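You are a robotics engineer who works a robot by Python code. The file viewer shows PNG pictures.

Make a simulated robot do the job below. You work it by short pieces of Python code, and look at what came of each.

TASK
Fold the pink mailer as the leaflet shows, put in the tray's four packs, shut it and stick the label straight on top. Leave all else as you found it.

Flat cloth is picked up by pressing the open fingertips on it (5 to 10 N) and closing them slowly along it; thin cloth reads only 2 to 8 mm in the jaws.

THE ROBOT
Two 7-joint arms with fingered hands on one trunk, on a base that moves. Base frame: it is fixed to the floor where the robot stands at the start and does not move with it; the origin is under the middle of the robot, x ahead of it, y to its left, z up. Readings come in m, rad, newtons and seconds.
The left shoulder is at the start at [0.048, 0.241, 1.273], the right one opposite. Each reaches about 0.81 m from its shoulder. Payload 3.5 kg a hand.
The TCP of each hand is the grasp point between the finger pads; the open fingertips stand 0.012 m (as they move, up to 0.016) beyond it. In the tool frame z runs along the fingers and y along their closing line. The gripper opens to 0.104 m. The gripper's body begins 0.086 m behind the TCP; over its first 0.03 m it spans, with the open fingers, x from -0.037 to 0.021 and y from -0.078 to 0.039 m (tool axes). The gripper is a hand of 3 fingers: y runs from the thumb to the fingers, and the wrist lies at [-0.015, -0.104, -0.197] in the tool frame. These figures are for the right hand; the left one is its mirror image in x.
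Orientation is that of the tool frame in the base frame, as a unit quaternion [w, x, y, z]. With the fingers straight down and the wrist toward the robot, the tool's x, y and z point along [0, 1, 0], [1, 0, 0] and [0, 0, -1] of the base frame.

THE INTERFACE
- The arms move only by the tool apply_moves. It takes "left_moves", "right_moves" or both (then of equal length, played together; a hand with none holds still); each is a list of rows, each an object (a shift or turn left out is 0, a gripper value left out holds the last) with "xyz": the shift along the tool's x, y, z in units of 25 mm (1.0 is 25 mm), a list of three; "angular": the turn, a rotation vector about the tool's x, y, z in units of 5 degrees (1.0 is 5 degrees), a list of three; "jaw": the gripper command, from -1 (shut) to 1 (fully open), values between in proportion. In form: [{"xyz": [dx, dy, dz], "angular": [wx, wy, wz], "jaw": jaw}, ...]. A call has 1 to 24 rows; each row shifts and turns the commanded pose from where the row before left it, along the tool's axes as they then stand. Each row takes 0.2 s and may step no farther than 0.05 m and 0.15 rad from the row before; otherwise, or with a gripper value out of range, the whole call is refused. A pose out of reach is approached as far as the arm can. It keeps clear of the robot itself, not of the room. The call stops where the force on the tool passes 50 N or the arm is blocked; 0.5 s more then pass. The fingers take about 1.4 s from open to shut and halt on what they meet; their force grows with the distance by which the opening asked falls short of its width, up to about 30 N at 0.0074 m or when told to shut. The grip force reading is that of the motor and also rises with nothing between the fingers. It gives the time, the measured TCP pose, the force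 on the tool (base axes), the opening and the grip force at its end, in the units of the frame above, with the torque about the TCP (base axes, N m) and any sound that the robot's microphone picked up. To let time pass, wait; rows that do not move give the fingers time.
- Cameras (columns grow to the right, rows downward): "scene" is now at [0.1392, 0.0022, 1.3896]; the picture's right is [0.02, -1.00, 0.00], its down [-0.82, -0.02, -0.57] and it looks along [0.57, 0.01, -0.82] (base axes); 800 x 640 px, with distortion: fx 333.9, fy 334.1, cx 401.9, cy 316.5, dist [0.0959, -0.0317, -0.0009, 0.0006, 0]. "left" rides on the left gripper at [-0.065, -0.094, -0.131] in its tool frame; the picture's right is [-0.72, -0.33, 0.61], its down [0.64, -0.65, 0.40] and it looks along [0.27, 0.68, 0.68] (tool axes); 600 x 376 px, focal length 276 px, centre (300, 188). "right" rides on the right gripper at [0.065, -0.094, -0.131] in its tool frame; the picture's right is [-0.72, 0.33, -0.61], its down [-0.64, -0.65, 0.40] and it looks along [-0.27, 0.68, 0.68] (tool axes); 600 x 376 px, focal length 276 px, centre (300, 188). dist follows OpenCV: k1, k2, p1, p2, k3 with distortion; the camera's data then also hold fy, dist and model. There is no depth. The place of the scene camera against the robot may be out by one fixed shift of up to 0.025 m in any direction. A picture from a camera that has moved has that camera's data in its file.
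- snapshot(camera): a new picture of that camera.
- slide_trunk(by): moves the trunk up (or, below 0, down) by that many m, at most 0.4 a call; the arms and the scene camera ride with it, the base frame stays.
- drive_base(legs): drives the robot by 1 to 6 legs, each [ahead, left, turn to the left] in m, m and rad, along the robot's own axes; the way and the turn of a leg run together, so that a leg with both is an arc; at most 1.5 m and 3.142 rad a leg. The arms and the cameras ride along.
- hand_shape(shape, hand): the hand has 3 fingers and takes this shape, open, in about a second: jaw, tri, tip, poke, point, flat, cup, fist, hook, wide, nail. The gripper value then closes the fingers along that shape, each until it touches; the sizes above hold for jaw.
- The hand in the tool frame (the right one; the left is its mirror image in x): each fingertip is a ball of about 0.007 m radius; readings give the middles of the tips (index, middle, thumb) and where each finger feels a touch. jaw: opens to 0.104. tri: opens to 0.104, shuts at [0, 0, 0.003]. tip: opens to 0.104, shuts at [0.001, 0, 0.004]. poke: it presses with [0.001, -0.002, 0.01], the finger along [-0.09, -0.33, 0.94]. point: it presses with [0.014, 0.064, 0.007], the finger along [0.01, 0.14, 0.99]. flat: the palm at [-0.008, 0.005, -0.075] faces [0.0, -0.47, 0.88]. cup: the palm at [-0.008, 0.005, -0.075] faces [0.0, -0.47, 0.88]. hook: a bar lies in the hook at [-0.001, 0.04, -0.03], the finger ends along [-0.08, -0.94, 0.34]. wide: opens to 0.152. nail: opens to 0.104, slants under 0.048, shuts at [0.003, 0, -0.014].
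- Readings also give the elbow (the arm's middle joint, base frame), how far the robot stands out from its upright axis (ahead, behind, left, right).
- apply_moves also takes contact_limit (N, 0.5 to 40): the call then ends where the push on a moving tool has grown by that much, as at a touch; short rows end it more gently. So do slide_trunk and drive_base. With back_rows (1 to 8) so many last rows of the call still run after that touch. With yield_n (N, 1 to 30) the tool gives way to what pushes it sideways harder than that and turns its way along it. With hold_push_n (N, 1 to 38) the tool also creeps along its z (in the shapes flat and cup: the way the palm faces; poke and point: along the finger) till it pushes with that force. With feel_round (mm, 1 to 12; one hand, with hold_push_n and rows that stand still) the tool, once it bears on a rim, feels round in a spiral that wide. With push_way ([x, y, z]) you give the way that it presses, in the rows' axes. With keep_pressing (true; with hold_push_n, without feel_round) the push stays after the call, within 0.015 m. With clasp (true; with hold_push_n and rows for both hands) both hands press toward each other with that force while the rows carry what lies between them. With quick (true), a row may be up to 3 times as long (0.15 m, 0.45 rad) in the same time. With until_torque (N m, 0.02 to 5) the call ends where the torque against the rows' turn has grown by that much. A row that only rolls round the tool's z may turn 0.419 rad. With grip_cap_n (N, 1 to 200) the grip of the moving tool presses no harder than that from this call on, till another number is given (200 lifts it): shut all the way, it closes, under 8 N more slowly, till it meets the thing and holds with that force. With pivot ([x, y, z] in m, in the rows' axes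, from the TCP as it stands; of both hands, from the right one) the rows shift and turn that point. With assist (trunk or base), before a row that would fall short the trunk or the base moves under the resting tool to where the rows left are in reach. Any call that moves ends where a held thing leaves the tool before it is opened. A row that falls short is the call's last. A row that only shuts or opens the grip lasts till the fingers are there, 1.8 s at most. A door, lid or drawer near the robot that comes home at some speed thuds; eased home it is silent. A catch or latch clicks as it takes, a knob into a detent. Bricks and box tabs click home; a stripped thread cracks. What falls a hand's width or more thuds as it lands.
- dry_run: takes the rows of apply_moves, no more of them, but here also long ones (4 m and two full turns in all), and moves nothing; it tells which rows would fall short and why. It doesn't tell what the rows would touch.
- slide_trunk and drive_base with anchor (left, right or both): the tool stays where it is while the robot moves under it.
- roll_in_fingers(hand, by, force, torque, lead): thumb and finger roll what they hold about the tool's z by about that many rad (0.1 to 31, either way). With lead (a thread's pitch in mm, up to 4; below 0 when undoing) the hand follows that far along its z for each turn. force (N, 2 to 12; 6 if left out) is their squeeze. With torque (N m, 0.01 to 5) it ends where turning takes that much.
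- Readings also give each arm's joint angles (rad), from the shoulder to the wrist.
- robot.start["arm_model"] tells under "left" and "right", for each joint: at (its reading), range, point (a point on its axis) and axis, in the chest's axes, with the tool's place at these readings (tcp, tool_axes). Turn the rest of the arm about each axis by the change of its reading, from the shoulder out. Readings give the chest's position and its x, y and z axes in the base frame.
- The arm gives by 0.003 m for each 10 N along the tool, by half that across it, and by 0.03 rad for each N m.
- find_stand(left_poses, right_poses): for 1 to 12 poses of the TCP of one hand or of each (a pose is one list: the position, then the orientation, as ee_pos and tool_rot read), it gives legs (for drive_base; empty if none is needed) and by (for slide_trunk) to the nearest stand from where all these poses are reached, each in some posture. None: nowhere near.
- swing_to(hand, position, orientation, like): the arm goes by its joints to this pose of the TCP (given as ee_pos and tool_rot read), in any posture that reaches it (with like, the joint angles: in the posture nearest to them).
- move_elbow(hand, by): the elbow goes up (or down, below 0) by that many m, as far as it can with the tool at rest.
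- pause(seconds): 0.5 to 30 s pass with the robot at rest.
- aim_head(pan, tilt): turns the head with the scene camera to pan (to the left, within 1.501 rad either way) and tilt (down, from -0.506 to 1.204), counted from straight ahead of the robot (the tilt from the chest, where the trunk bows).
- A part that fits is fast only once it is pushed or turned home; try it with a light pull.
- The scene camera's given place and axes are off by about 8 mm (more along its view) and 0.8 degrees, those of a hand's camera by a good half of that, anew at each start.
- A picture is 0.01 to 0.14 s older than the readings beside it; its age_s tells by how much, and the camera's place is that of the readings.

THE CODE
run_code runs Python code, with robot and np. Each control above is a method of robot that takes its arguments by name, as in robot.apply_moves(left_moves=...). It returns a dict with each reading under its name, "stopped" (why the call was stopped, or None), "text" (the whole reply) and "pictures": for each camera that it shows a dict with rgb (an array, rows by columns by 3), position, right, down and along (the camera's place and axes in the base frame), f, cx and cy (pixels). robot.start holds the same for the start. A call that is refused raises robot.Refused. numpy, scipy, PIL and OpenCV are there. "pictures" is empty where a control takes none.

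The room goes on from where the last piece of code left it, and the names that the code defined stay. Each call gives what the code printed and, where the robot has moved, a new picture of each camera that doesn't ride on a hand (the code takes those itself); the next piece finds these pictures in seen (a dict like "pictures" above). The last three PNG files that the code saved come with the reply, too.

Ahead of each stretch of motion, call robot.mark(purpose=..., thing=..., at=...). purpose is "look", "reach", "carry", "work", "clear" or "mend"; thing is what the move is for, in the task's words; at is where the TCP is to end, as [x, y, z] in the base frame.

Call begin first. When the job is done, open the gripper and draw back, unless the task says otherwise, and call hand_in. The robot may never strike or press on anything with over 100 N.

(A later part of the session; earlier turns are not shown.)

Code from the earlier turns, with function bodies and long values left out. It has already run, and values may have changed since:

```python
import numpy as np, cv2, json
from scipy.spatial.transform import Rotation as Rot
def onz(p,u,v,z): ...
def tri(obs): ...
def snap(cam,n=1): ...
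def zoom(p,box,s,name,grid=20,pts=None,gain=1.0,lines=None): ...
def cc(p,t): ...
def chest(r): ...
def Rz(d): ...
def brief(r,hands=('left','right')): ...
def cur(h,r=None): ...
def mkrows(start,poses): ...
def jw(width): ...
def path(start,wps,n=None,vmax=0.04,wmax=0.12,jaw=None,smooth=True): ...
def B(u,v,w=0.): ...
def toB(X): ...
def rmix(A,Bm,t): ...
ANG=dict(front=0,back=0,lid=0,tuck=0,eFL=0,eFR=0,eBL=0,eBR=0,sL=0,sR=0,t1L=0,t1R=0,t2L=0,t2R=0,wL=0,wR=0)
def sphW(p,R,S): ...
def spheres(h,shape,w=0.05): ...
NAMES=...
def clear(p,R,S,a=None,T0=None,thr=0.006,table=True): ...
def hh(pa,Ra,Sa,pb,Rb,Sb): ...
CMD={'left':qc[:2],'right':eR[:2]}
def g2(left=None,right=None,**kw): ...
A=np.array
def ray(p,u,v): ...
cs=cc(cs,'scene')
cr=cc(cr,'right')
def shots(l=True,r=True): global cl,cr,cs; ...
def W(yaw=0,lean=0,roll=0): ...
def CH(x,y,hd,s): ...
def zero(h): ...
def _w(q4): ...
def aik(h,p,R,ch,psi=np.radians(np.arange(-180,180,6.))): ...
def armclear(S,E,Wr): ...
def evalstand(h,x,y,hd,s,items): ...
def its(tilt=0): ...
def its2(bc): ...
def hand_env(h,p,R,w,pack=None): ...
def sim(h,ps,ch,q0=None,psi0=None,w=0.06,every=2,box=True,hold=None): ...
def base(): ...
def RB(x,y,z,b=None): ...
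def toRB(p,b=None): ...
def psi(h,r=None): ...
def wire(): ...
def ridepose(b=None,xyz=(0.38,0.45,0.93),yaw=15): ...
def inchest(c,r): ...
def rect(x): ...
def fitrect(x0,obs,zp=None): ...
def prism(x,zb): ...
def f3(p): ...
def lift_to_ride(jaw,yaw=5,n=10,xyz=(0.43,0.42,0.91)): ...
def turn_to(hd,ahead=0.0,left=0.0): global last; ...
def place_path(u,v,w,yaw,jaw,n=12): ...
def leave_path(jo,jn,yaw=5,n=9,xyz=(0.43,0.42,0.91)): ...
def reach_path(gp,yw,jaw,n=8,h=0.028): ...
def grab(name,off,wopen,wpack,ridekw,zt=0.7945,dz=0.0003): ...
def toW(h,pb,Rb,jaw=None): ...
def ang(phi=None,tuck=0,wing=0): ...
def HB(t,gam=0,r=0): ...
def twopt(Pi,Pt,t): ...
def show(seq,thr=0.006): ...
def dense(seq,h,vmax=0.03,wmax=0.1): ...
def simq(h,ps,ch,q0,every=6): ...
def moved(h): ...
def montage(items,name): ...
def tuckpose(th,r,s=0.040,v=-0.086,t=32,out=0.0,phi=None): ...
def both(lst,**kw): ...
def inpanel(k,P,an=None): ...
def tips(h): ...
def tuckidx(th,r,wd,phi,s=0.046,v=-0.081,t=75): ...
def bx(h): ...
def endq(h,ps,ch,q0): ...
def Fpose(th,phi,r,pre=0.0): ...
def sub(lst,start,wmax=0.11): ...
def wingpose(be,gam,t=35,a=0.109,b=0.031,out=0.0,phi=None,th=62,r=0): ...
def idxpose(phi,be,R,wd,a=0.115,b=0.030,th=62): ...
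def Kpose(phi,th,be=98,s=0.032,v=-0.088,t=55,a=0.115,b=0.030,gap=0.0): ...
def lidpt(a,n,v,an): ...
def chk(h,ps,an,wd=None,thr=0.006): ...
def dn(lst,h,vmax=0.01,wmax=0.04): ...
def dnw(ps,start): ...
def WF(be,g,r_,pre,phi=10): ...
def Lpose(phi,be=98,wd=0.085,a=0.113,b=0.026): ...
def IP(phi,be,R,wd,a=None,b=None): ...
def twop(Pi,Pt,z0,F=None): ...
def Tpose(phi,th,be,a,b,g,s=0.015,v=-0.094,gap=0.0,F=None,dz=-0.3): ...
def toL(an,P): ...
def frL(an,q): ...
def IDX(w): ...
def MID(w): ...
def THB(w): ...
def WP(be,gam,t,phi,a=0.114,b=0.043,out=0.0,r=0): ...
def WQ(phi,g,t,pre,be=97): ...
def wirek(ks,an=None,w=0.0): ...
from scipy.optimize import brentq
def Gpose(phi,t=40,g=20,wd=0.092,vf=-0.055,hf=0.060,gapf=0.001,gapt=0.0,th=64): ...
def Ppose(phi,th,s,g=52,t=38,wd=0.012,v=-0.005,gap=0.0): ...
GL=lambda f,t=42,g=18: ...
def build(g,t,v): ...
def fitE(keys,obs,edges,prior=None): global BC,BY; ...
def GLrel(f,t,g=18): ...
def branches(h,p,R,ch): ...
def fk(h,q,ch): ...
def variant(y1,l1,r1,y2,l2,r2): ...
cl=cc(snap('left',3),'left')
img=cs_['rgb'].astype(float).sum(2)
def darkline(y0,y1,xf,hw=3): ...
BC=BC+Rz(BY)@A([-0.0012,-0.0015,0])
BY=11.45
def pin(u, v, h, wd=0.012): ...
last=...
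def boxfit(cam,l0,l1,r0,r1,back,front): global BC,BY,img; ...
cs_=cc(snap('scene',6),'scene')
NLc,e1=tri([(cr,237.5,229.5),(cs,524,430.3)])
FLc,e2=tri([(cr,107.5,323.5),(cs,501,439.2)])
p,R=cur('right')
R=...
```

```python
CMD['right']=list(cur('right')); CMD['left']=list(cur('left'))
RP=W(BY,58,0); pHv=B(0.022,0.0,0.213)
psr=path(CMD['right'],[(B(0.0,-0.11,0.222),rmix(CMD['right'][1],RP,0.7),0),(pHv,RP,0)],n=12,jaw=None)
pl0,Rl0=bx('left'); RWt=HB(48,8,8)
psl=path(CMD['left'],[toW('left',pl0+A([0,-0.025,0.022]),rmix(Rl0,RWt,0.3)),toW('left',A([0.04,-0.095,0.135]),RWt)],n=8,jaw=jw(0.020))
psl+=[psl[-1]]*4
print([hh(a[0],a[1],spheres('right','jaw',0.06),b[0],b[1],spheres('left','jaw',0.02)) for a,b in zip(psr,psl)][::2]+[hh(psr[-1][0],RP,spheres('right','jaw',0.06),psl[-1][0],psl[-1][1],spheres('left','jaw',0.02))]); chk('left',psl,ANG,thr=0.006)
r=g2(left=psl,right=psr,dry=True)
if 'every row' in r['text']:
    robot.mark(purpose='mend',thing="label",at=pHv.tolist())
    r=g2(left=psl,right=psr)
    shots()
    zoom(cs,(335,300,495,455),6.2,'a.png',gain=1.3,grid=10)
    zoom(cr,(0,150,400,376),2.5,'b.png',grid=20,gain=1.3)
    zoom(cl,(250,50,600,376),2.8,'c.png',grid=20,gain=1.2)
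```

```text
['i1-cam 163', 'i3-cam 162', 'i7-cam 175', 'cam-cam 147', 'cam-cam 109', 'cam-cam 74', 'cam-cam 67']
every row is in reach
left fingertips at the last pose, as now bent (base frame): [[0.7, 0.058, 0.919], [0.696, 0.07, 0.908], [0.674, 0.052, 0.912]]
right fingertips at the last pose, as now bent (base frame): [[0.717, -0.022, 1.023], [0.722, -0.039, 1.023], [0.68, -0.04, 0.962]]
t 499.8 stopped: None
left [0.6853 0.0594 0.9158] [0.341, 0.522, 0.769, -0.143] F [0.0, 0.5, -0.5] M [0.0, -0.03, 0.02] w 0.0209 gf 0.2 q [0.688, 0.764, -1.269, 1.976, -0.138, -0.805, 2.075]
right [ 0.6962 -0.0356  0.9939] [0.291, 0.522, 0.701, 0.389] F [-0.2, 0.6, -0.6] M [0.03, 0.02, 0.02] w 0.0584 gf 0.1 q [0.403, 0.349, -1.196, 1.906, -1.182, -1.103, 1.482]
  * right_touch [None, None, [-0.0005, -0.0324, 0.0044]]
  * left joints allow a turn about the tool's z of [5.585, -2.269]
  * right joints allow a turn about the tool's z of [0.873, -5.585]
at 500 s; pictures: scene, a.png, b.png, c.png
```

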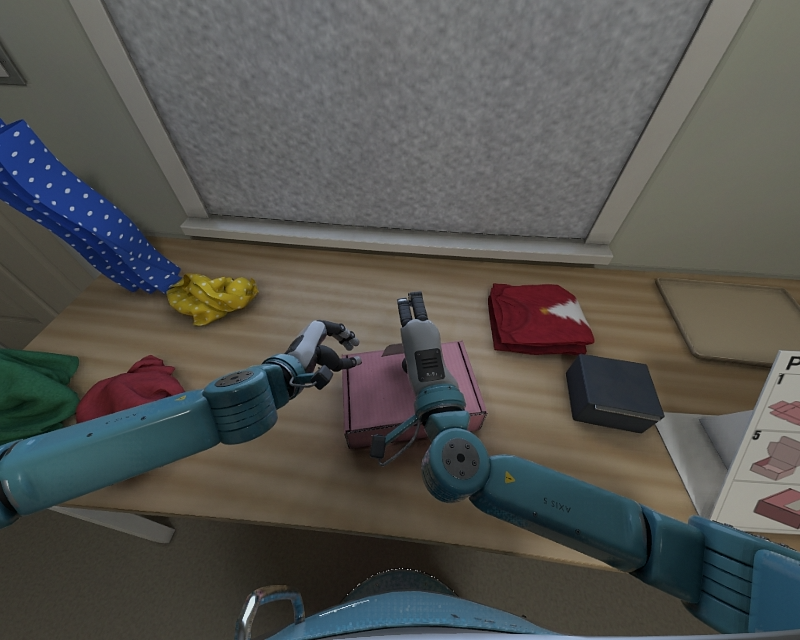

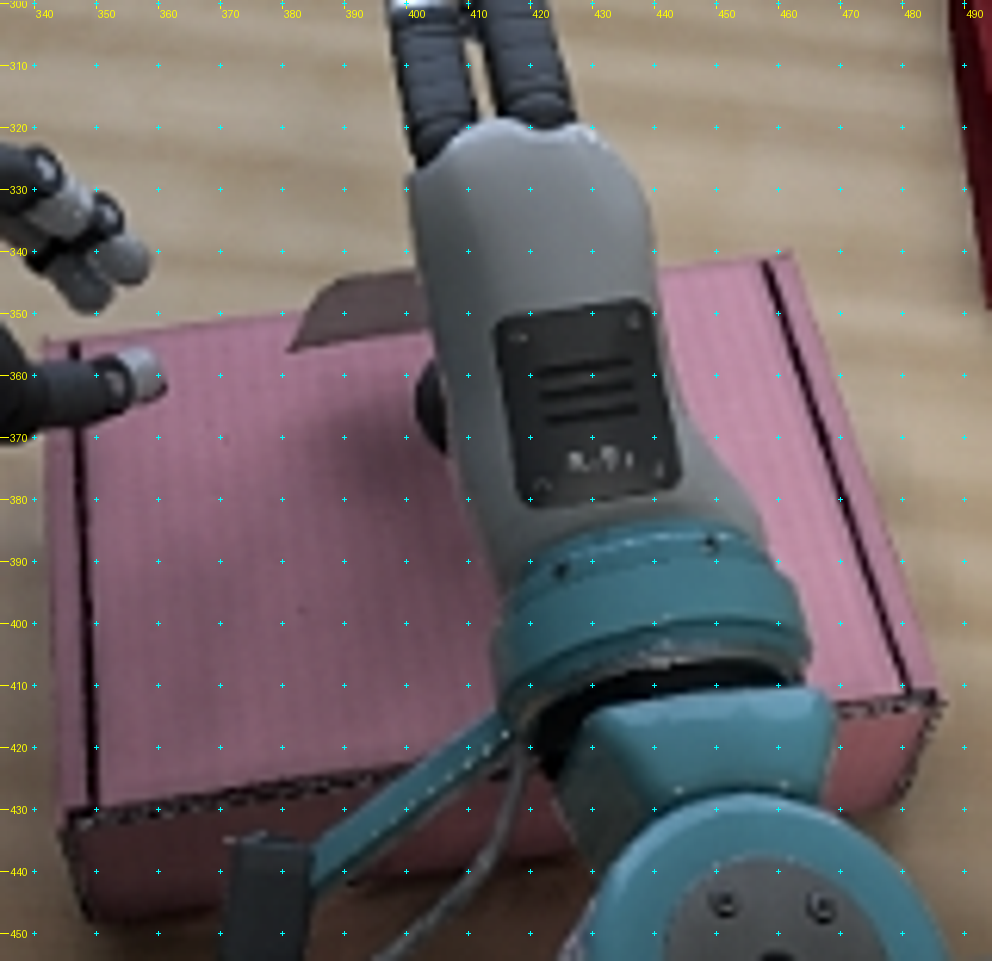

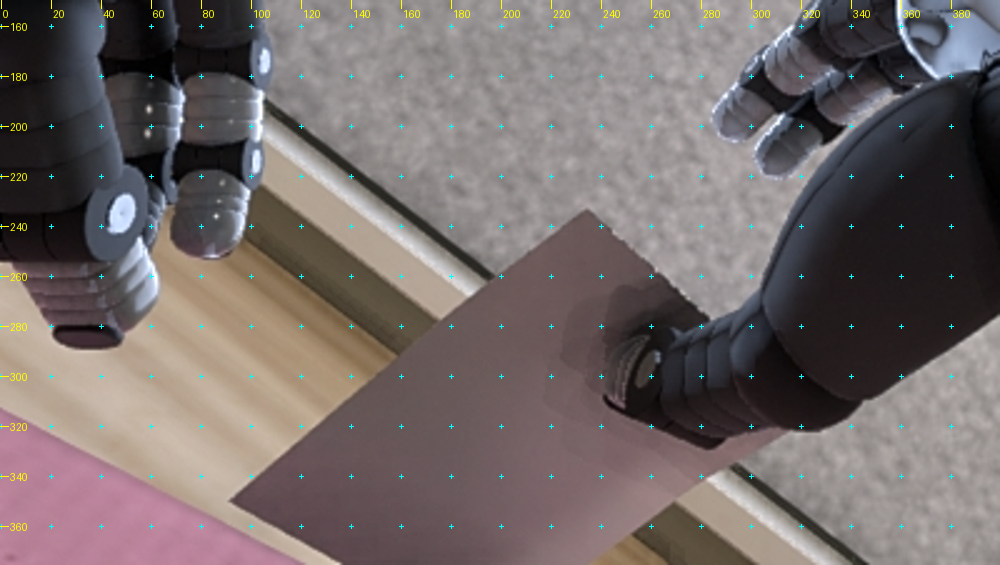

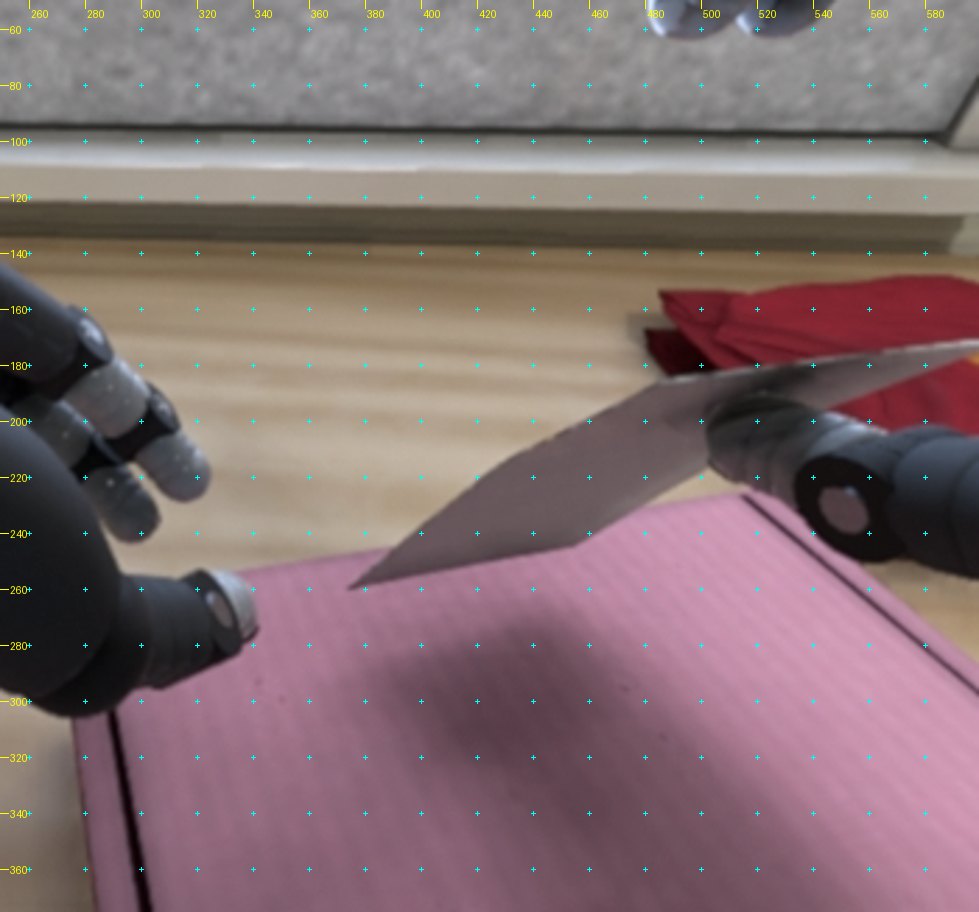

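```python
pts={'FL':[(cl,374,260),(cr,91,350),(cs,380.5,356.2)],'NL':[(cl,485,186),(cr,234.5,233)]}
TP={}
for k,o in pts.items(): X,e=tri(o); TP[k]=toB(X); print(k,toB(X).round(4),e)
def onlen(cam,px,py,P0,L):
    o,d=ray(cam,px,py); b=d@(P0-o); c=np.sqrt(max(0,L*L-(np.linalg.norm(P0-o)**2-b*b))); return [toB(o+d*(b+s*c)) for s in(1,-1)]
print('FR',[x.round(4) for x in onlen(cl,455,244.5,B(*TP['FL']),0.076)])
def edgedir(obs):
    ns=[]
    for cam,a,b in obs: n=np.cross(ray(cam,*a)[1],ray(cam,*b)[1]); ns.append(n/np.linalg.norm(n))
    d=np.linalg.svd(np.array(ns))[2][-1]; d=Rz(BY).T@d; return d*np.sign(d[1])
print('far edge dir',edgedir([(cl,(374,260),(455,244.5)),(cr,(91,350),(137,375)),(cs,(380.5,356.2),(403,353.5))]).round(3))
print('near edge dir',edgedir([(cl,(485,186),(599,171)),(cr,(234.5,233),(283,276))]).round(3))
d=TP['FL']-TP['NL']; print('left edge',d.round(4),np.linalg.norm(d).round(4))
print('thumb',toB(tips('right')[2]).round(4),'TCP',toB(cur('right')[0]).round(4))
```

```text
FL [0.0487 0.0479 0.0972] [0.0005, 0.0002, 0.0003]
NL [0.0014 0.036  0.1999] [0.0012, 0.0012]
FR [array([ 0.0549, -0.0276,  0.0912]), array([0.006 , 0.0322, 0.158 ])]
far edge dir [-0.032  0.999  0.033]
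near edge dir [-0.076  0.994  0.075]
left edge [ 0.0472  0.012  -0.1027] 0.1137
thumb [0.0046 0.0012 0.1801] TCP [0.023  0.0014 0.2139]
at 500 s; pictures: none, as the robot has not moved
```

```python
e=A([-0.065,0.995,0.075]); e/=np.linalg.norm(e); rv=np.cross(e,[0,1.,0]); Rc=Rot.from_rotvec(rv).as_matrix()
pr0,Rr0=bx('right'); C0=pr0+Rr0@THB(0.06)+A([0.0055,0,0.0043]); print(C0)
Rr1=Rc@Rr0; offC=Rr0.T@(C0-pr0)
def atC(C,R=None): R=Rr1 if R is None else R; return toW('right',np.array(C)-R@offC,R,None)
C1=C0+A([0.004,0.0,-0.009])
psr=path(CMD['right'],[atC(C1)],n=3,jaw=None)
robot.mark(purpose='carry',thing="label",at=psr[-1][0].tolist())
r=g2(right=psr)
shots()
zoom(cs,(365,325,455,385),11,'a.png',gain=1.5,grid=10)
zoom(cr,(60,200,330,376),3.7,'b.png',grid=10,gain=1.5)
zoom(cl,(340,160,600,330),3.8,'c.png',grid=10,gain=1.3)
```

```text
[ 0.0095 -0.      0.1828]
t 501.1 stopped: None
right [ 0.7008 -0.0321  0.9856] [0.327, 0.53, 0.693, 0.362] F [0.3, 0.1, -0.4] M [0.01, 0.02, 0.03] w 0.0595 gf 0.1 q [0.403, 0.288, -1.201, 1.838, -1.215, -1.155, 1.421]
  * right_touch [None, None, [0.0006, -0.0312, 0.0063]]
  * right joints allow a turn about the tool's z of [0.873, -4.014]
at 501 s; pictures: scene, a.png, b.png, c.png
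```

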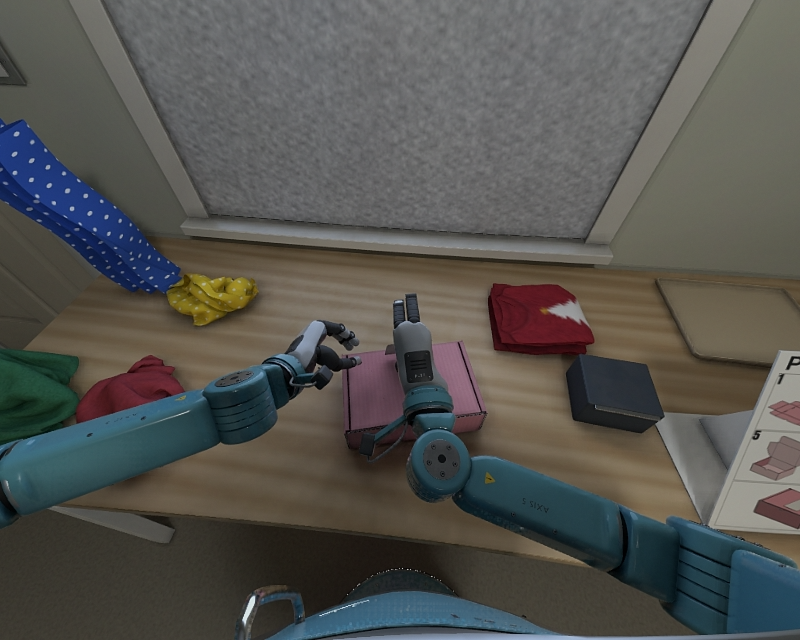

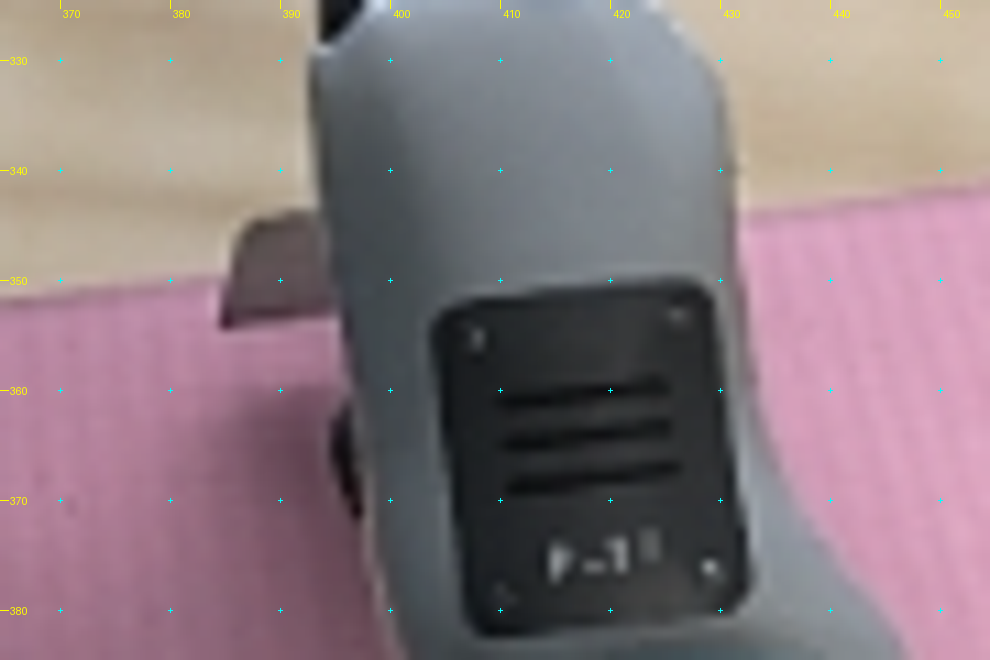

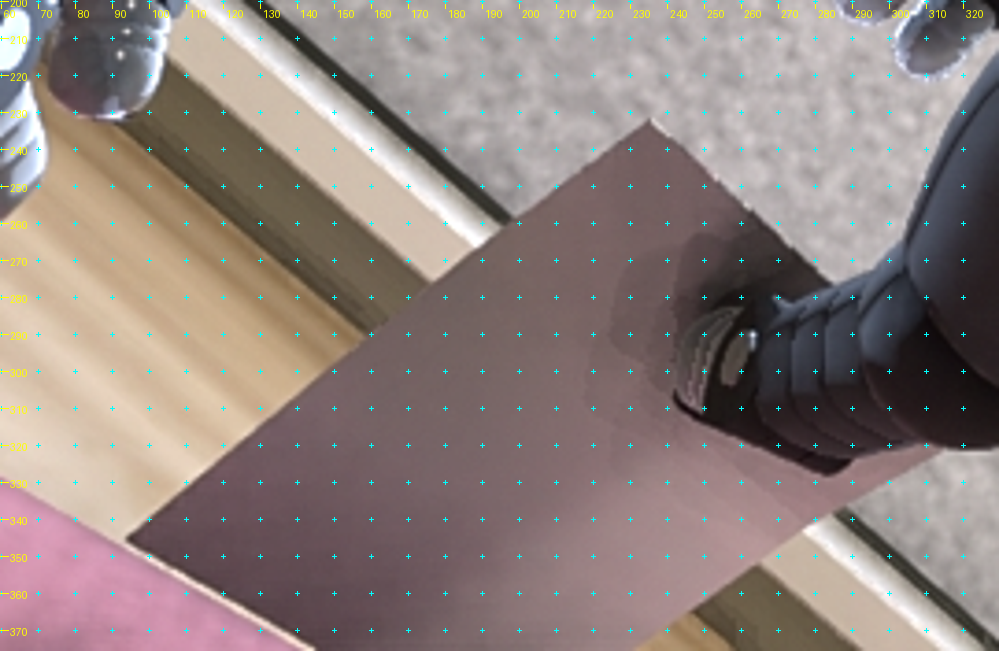

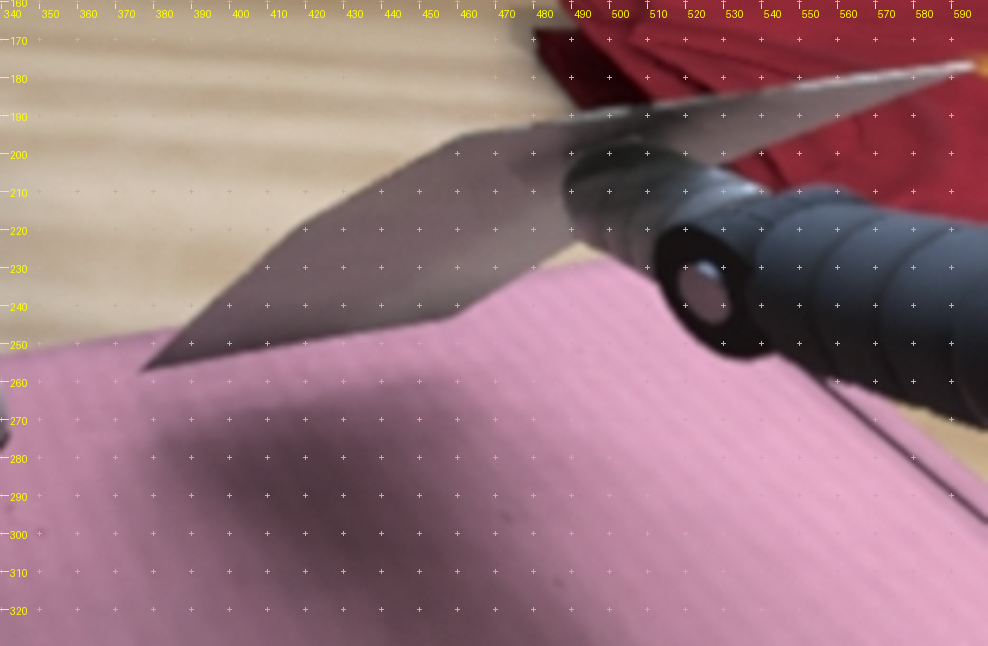

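```python
pts={'FL':[(cl,376,257.5),(cr,93.5,345),(cs,384.5,354.3)],'NL':[(cl,461.5,194.5),(cr,236,231.5)]}
for k,o in pts.items(): X,e=tri(o); TP[k]=toB(X); print(k,toB(X).round(4),e)
print('FR',onlen(cl,459,243,B(*TP['FL']),0.076)[0].round(4))
print('far edge dir',edgedir([(cl,(376,257.5),(459,243)),(cr,(93.5,345),(145,375))]).round(3))
print('near edge dir',edgedir([(cl,(461.5,194.5),(596,176.5)),(cr,(236,231.5),(284,276))]).round(3))
print('lid back edge dir',edgedir([(cl,(340,252.3),(497,227.5)),(cs,(365,352),(454,341.3))]).round(3))
d=TP['FL']-TP['NL']; print('left edge',d.round(4),np.linalg.norm(d).round(4),np.degrees(np.arcsin(d[1]/np.linalg.norm(d))).round(2))
print('thumb',toB(tips('right')[2]).round(4))
```

```text
FL [0.0579 0.0401 0.0882] [0.0004, 0.0004, 0.0006]
NL [0.0073 0.0387 0.1915] [0.0014, 0.0014]
FR [ 0.059  -0.0359  0.0869]
far edge dir [-0.017  1.     0.018]
near edge dir [-0.017  1.     0.025]
lid back edge dir [-0.067  0.993  0.094]
left edge [ 0.0506  0.0013 -0.1033] 0.115 0.67
thumb [0.0108 0.0026 0.1719]
at 501 s; pictures: none, as the robot has not moved
```

```python
pr0,Rr0=bx('right'); Cc=pr0+Rr0@offC
e=A([-0.010,1.0,0.012]); e/=np.linalg.norm(e); Rr1=Rot.from_rotvec(np.cross(e,[0,1.,0])).as_matrix()@Rr0
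dF=A([0.056-0.0585,-0.002,0.0785-0.0875])
def Cat(al): al=np.radians(al); a0=np.radians(68); return Cc+dF+0.0755*A([-np.cos(al)+np.cos(a0),0,np.sin(al)-np.sin(a0)])
Cs=[Cc+dF*0.5,Cat(68),Cat(61),Cat(53),Cat(45),Cat(36),Cat(27),Cat(18),Cat(10),Cat(5),Cat(3)]
psr=[atC(c) for c in Cs]; print(Cs[-1].round(4))
WLc=0.020
def clampR(t,g):
    f=lambda r:(HB(t,g,r)@THB(WLc))[2]-0.007-((HB(t,g,r)@MID(WLc))[2]-0.0062)
    r=brentq(f,-10,40); return HB(t,g,r),r
for t,g in[(42,0),(42,-10),(50,0),(35,0)]:
    Rc_,r_=clampR(t,g); p=A([0.000,0.004,0.078+0.007])-Rc_@THB(WLc); y=toW('left',p,Rc_); x=psr[-1]
    Sl=sphW(y[0],y[1],spheres('left','jaw',WLc)); Qb=np.array([toB(q) for q in Sl[:,:3]])
    # distance to the raised near third of the label
    H=A([-0.020,0.079]); dn_=A([-np.cos(np.radians(57)),np.sin(np.radians(57))]); s_=np.clip((Qb[:,[0,2]]-H)@dn_,0,0.038); dd=np.sqrt(((Qb[:,[0,2]]-H-s_[:,None]*dn_)**2).sum(1)+np.clip(np.abs(Qb[:,1])-0.038,0,None)**2)-Sl[:,3]
    print(t,g,'r%.0f'%r_,'mid',(p+Rc_@MID(WLc)).round(4),hh(x[0],x[1],spheres('right','jaw',0.06),y[0],y[1],spheres('left','jaw',WLc)),'label',NAMES[dd.argmin()],dd.min().round(4),clear(y[0],y[1],spheres('left','jaw',WLc),ANG,thr=0.004))
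print(clear(psr[-1][0],psr[-1][1],spheres('right','jaw',0.06),ANG,thr=0.03))
```

```text
[-0.0361 -0.002   0.0988]
42 0 r13 mid [ 0.0359 -0.0026  0.0842] palm1-cam 13 label t6 0.004 lid:m0_[1]
42 -10 r13 mid [0.0365 0.0035 0.0842] t0-t3 18 label t3 0.0084 lid:m0_[1]
50 0 r11 mid [ 0.0357 -0.0038  0.0842] palm1-cam 1 label t3 0.0066 lid:m0_[1]
35 0 r14 mid [ 0.0361 -0.0015  0.0842] t0-t3 16 label t5 0.002 lid:m0_[1]
front:t3+[24] lid:t0_[11] tuck:t3+[25]
at 501 s; pictures: none, as the robot has not moved
```

```python
RCl,r_=clampR(42,-12)
def clampP(h,u=0.002,v=0.003): return A([u,v,0.078+0.007+h])-RCl@THB(WLc)
psl=[[CMD['left'][0],CMD['left'][1],None]]*5+path(CMD['left'],[toW('left',clampP(0.030)+A([0.006,-0.04,0]),RCl),toW('left',clampP(0.014),RCl)],n=8,jaw=None)
psr2=psr+[psr[-1]]*2
print([hh(a[0],a[1],spheres('right','jaw',0.06),b[0],b[1],spheres('left','jaw',WLc)) for a,b in zip(psr2,psl)])
r=g2(left=psl,right=psr2,dry=True)
if 'every row' in r['text']:
    robot.mark(purpose='carry',thing="label",at=psr[-1][0].tolist())
    r=g2(left=psl,right=psr2)
    shots()
    LT_=[B(u,v,0.0785) for u,v in[(0.056,0.038),(0.056,-0.038),(-0.058,-0.038),(-0.058,0.038),(0.056,0.038)]]
    zoom(cs,(335,320,495,455),6.2,'a.png',gain=1.3,grid=10,lines=[LT_])
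    zoom(cr,(100,150,400,376),3.3,'b.png',grid=20,gain=1.5,lines=[LT_])
    zoom(cl,(200,100,600,376),2.5,'c.png',grid=20,gain=1.2,lines=[LT_])
```

```text
['cam-cam 72', 'cam-cam 76', 'palm1-cam 77', 'palm1-cam 78', 'palm1-cam 79', 'knuck-cam 80', 't0-t0 79', 'i0-t1 67', 'i0-t0 55', 'i0-t0 45', 'i0-t1 37', 'i0-t4 30', 't0-t2 25']
every row is in reach
left fingertips at the last pose, as now bent (base frame): [[0.711, -0.047, 0.891], [0.713, -0.035, 0.879], [0.678, -0.045, 0.88]]
right fingertips at the last pose, as now bent (base frame): [[0.674, -0.034, 0.938], [0.678, -0.052, 0.939], [0.637, -0.055, 0.875]]
t 504.5 stopped: None
left [ 0.6932 -0.0402  0.887 ] [0.348, 0.657, 0.643, -0.185] F [0.0, 0.4, -0.6] M [-0.02, 0.01, -0.01] w 0.0209 gf 0.0 q [0.764, 0.559, -1.386, 1.684, -0.164, -0.419, 1.946]
right [ 0.6539 -0.0488  0.9094] [0.334, 0.531, 0.694, 0.353] F [0.2, 0.0, -0.3] M [0.01, -0.02, 0.03] w 0.0589 gf 0.0 q [0.288, 0.304, -1.299, 1.684, -1.426, -1.223, 1.642]
  * right_touch [None, None, [0.0002, -0.0315, 0.0053]]
  * left joints allow a turn about the tool's z of [5.411, -3.142]
  * right joints allow a turn about the tool's z of [0.873, -3.491]
at 505 s; pictures: scene, a.png, b.png, c.png
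```

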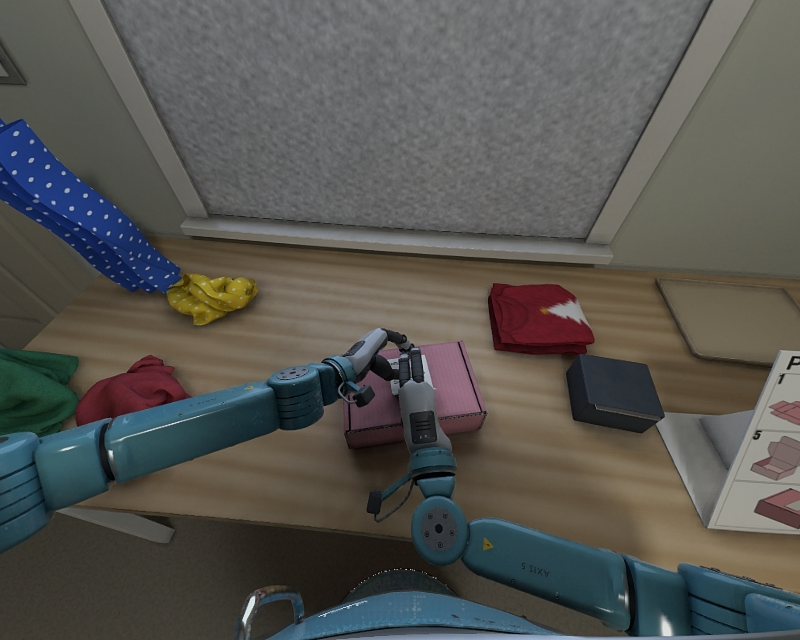

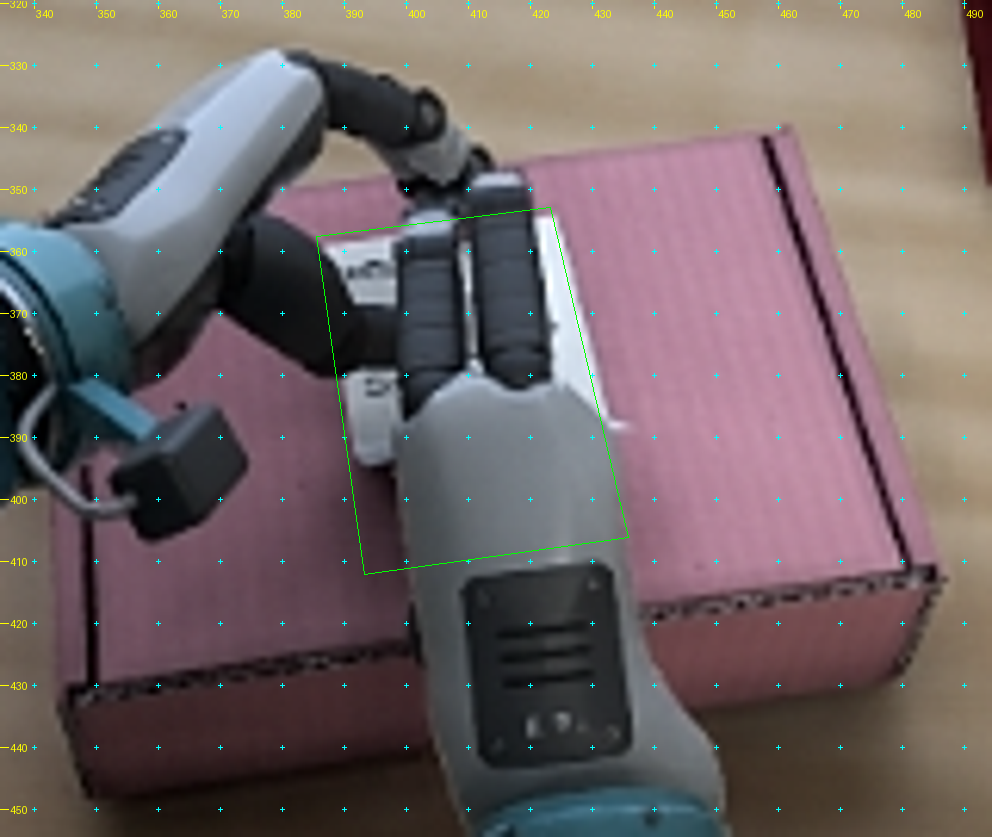

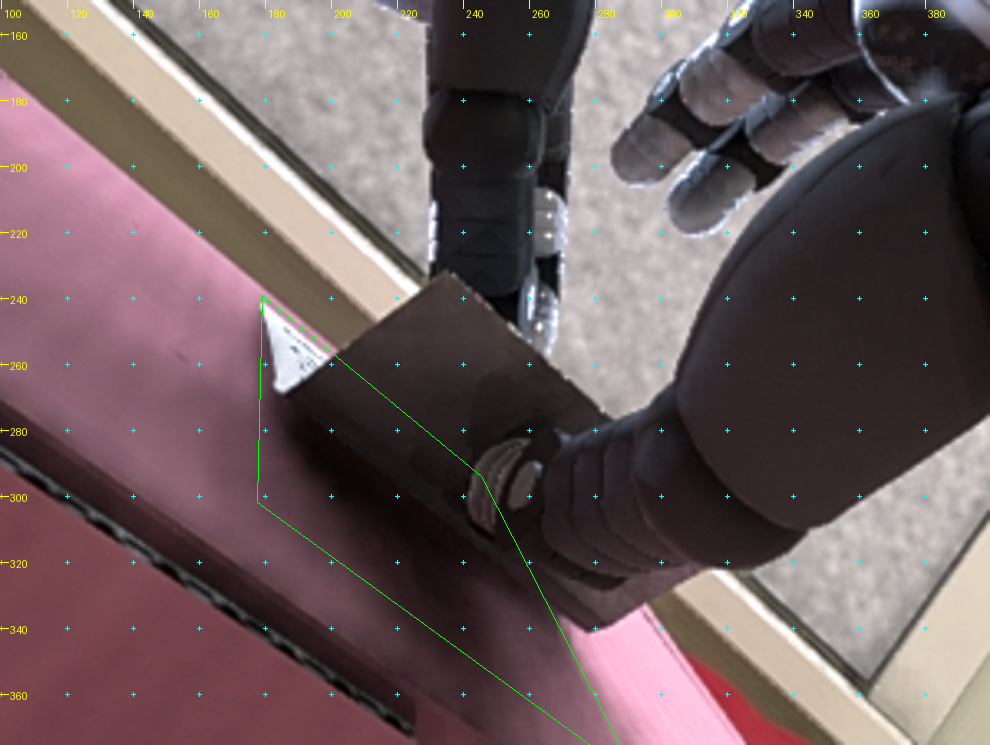

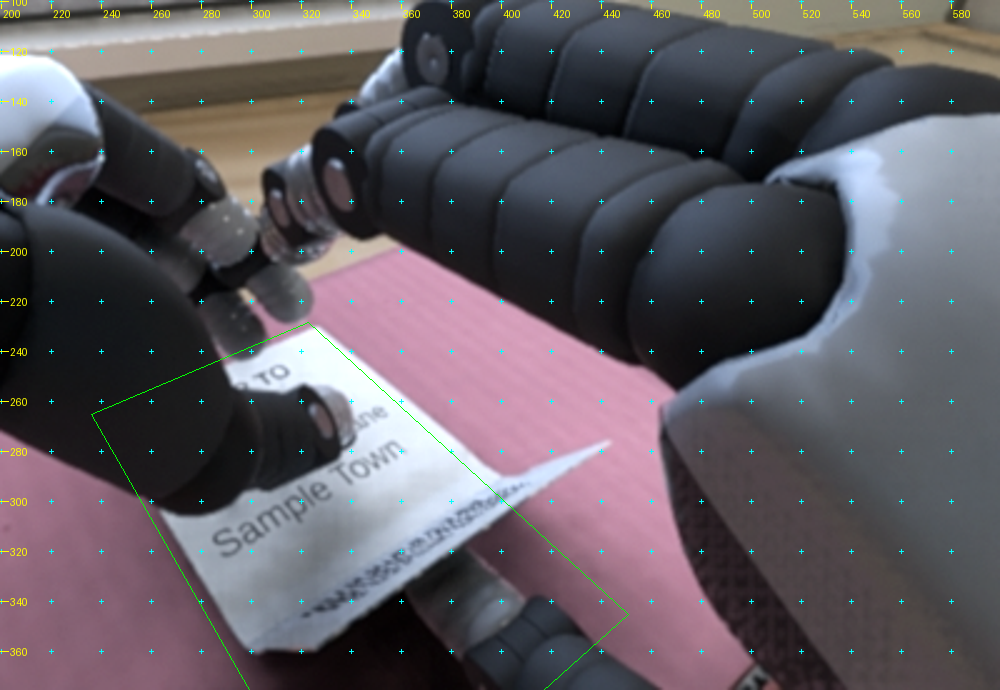

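```python
hs=[0.008,0.004,0.001,-0.002,-0.005,-0.008,-0.011,-0.014]
psl=[toW('left',clampP(h),RCl) for h in hs]
psr=[atC(Cs[-1]+A([0,0,-0.002*min(1,(i+1)/3)])) for i in range(len(hs))]
robot.mark(purpose='work',thing="label",at=psl[-1][0].tolist())
r=g2(left=psl,right=psr,contact_limit=15)
r=robot.pause(seconds=1.0); last=r; brief(r)
shots()
print([toB(T).round(4) for T in tips('left')])
zoom(cs,(335,320,495,455),6.2,'a.png',gain=1.3,grid=10,lines=[LT_])
zoom(cr,(100,150,400,376),3.3,'b.png',grid=20,gain=1.5)
zoom(cl,(200,100,600,376),2.5,'c.png',grid=20,gain=1.2,lines=[LT_])
```

```text
t 506.7 stopped: stopped in row 8 (left hand): the force on the tool changed by as much as was asked; the commanded pose now lies on the row's line, as far along as the tool got
left [ 0.6951 -0.0405  0.871 ] [0.35, 0.655, 0.643, -0.185] F [-0.3, 0.6, 4.2] M [-0.01, -0.02, 0.01] w 0.02 gf 0.0 q [0.719, 0.527, -1.351, 1.618, -0.201, -0.372, 1.937]
right [ 0.6545 -0.0482  0.9046] [0.335, 0.531, 0.693, 0.354] F [1.0, -0.5, -2.5] M [0.0, -0.01, 0.0] w 0.06 gf 0.1 q [0.291, 0.3, -1.3, 1.665, -1.431, -1.222, 1.66]
  * left_touch [None, [0.0147, 0.0153, 0.0117], [0.0058, -0.0202, 0.0107]]
  * right_touch [None, None, [0.002, -0.0328, 0.007]]
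  * left joints allow a turn about the tool's z of [2.094, -3.142]
  * right joints allow a turn about the tool's z of [0.873, -3.84]
  * stopped in row 8 (left hand) the force on the tool changed by as much as was asked; the commanded pose now lies on the row's line, as far along as the tool got
t 507.7 stopped: None
left [ 0.6946 -0.0407  0.871 ] [0.35, 0.655, 0.643, -0.185] F [-0.5, 0.6, 3.6] M [-0.02, -0.06, -0.01] w 0.0206 gf 0.0 q [0.716, 0.527, -1.349, 1.62, -0.204, -0.374, 1.937]
right [ 0.6541 -0.0483  0.9048] [0.336, 0.531, 0.692, 0.354] F [-0.7, 0.3, -0.7] M [0.0, 0.03, -0.02] w 0.059 gf 0.1 q [0.29, 0.3, -1.299, 1.669, -1.429, -1.222, 1.656]
  * left_mean force [0.34, 0.67, 3.99]
  * left_touch [None, [0.0144, 0.0166, 0.0129], [0.0074, -0.0208, 0.0105]]
  * right_mean force [-0.07, -0.07, -0.07]
[array([ 0.034 , -0.013 ,  0.0965]), array([ 0.0412, -0.0025,  0.0844]), array([ 0.0036, -0.001 ,  0.085 ])]
at 508 s; pictures: scene, a.png, b.png, c.png
```

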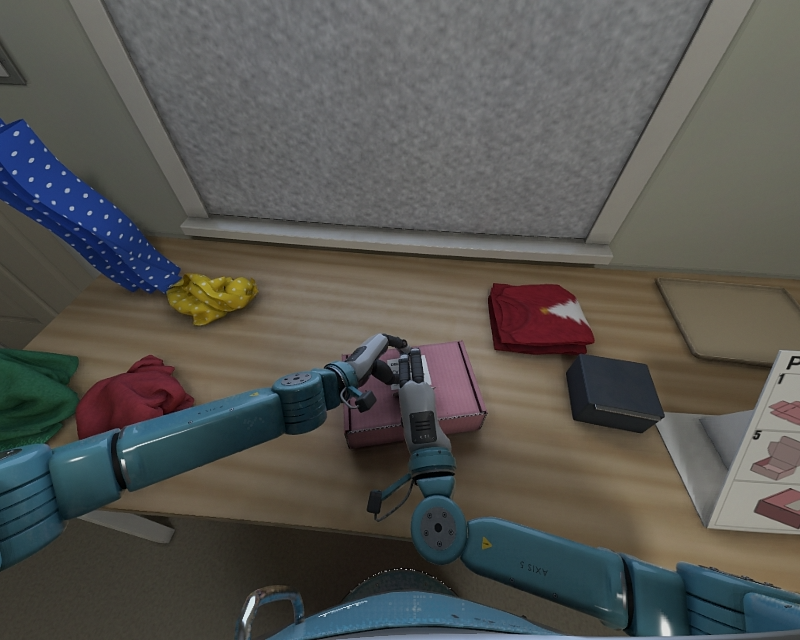

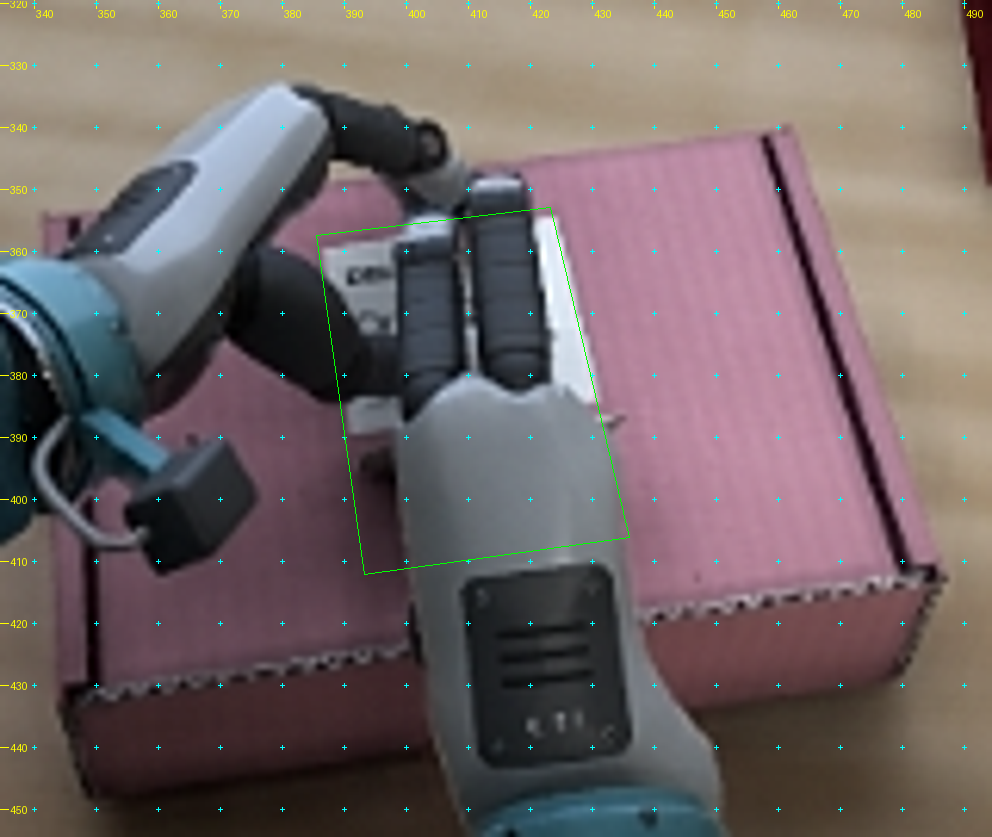

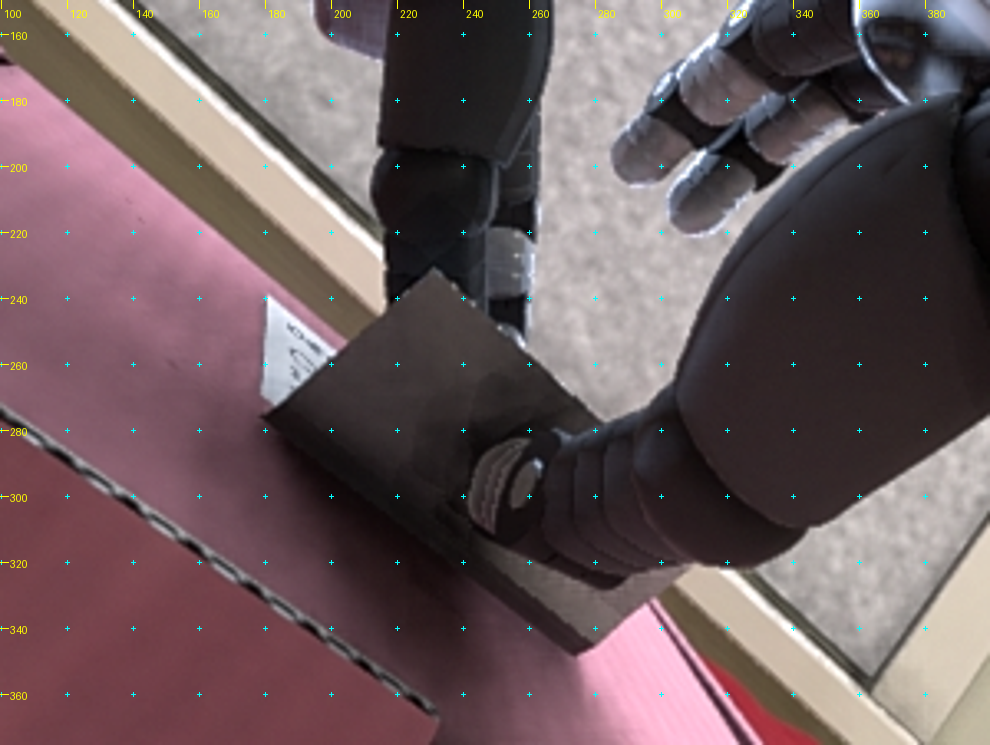

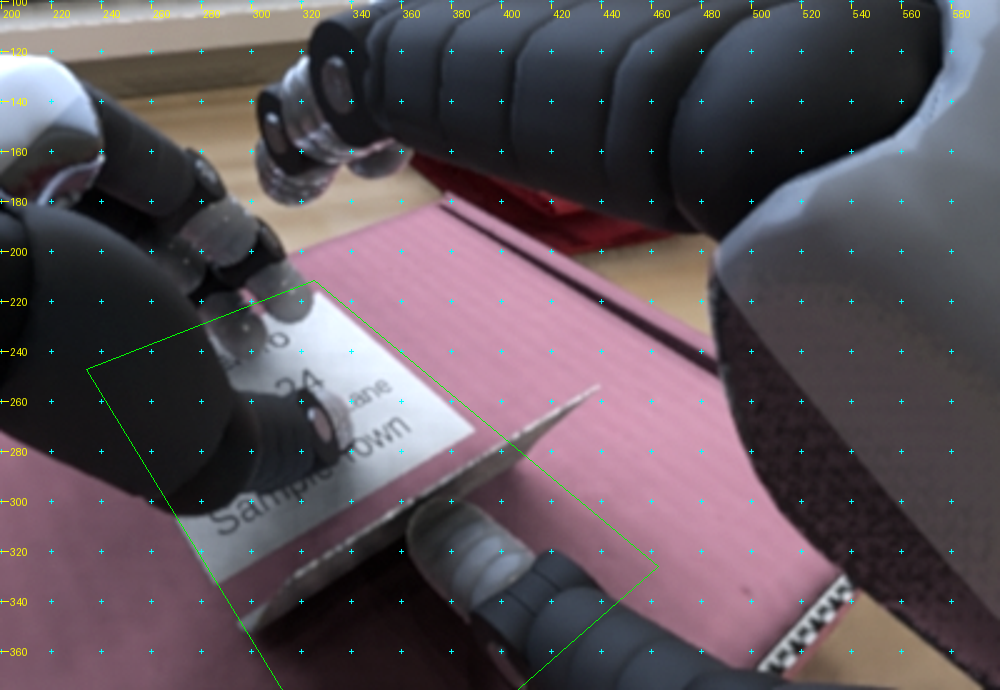

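```python
print(bx('left')[0],clampP(0))
psl=[toW('left',clampP(h),RCl) for h in(-0.006,-0.009,-0.010,-0.010,-0.010)]
robot.mark(purpose='work',thing="label",at=psl[-1][0].tolist())
r=g2(left=psl)
Fz=last['left_mean force'][2]
if 8<Fz<22:
    pr0,Rr0=bx('right')
    psr=[toW('right',pr0+A([-d,0,0]),Rr0,None) for d in(0.002,0.005,0.009,0.013,0.017,0.021,0.025)]
    robot.mark(purpose='clear',thing="label",at=psr[-1][0].tolist())
    r=g2(right=psr,contact_limit=8); brief(last,['left'])
    shots()
    zoom(cs,(335,320,495,455),6.2,'a.png',gain=1.3,grid=10,lines=[LT_])
    zoom(cr,(100,150,400,376),3.3,'b.png',grid=20,gain=1.5)
    zoom(cl,(200,100,600,376),2.5,'c.png',grid=20,gain=1.2,lines=[LT_])
```

```text
[0.0206 0.0034 0.09  ] [0.0199 0.0047 0.0911]
t 509.3 stopped: None
left [ 0.6967 -0.0412  0.8697] [0.353, 0.656, 0.642, -0.182] F [1.4, 4.7, 17.7] M [0.08, -0.26, 0.1] w 0.0197 gf 0.0 q [0.7, 0.52, -1.332, 1.606, -0.222, -0.36, 1.937]
  * left_mean force [1.34, 3.54, 15.06]
  * left_touch [None, [0.0144, 0.0138, 0.0115], [0.0051, -0.0187, 0.0113]]
  * right_mean force [-0.34, 0.23, -0.28]
  * left joints allow a turn about the tool's z of [1.92, -3.316]
t 511.6 stopped: None
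right [ 0.6309 -0.0563  0.9067] [0.336, 0.531, 0.693, 0.354] F [-0.2, 0.4, 1.0] M [0.0, 0.0, 0.01] w 0.059 gf 0.1 q [0.244, 0.325, -1.318, 1.716, -1.466, -1.251, 1.646]
  * left_touch [None, [0.0151, 0.0155, 0.0122], [0.0054, -0.0192, 0.0121]]
  * right joints allow a turn about the tool's z of [0.873, -4.712]
t 511.6 stopped: None
left [ 0.696  -0.041   0.8698] [0.354, 0.656, 0.641, -0.184] F [-0.9, 4.8, 18.1] M [0.12, -0.19, 0.06] w 0.0192 gf 0.0 q [0.702, 0.522, -1.335, 1.611, -0.218, -0.361, 1.937]
  * left_touch [None, [0.0151, 0.0155, 0.0122], [0.0054, -0.0192, 0.0121]]
  * right joints allow a turn about the tool's z of [0.873, -4.712]
at 512 s; pictures: scene, a.png, b.png, c.png
```

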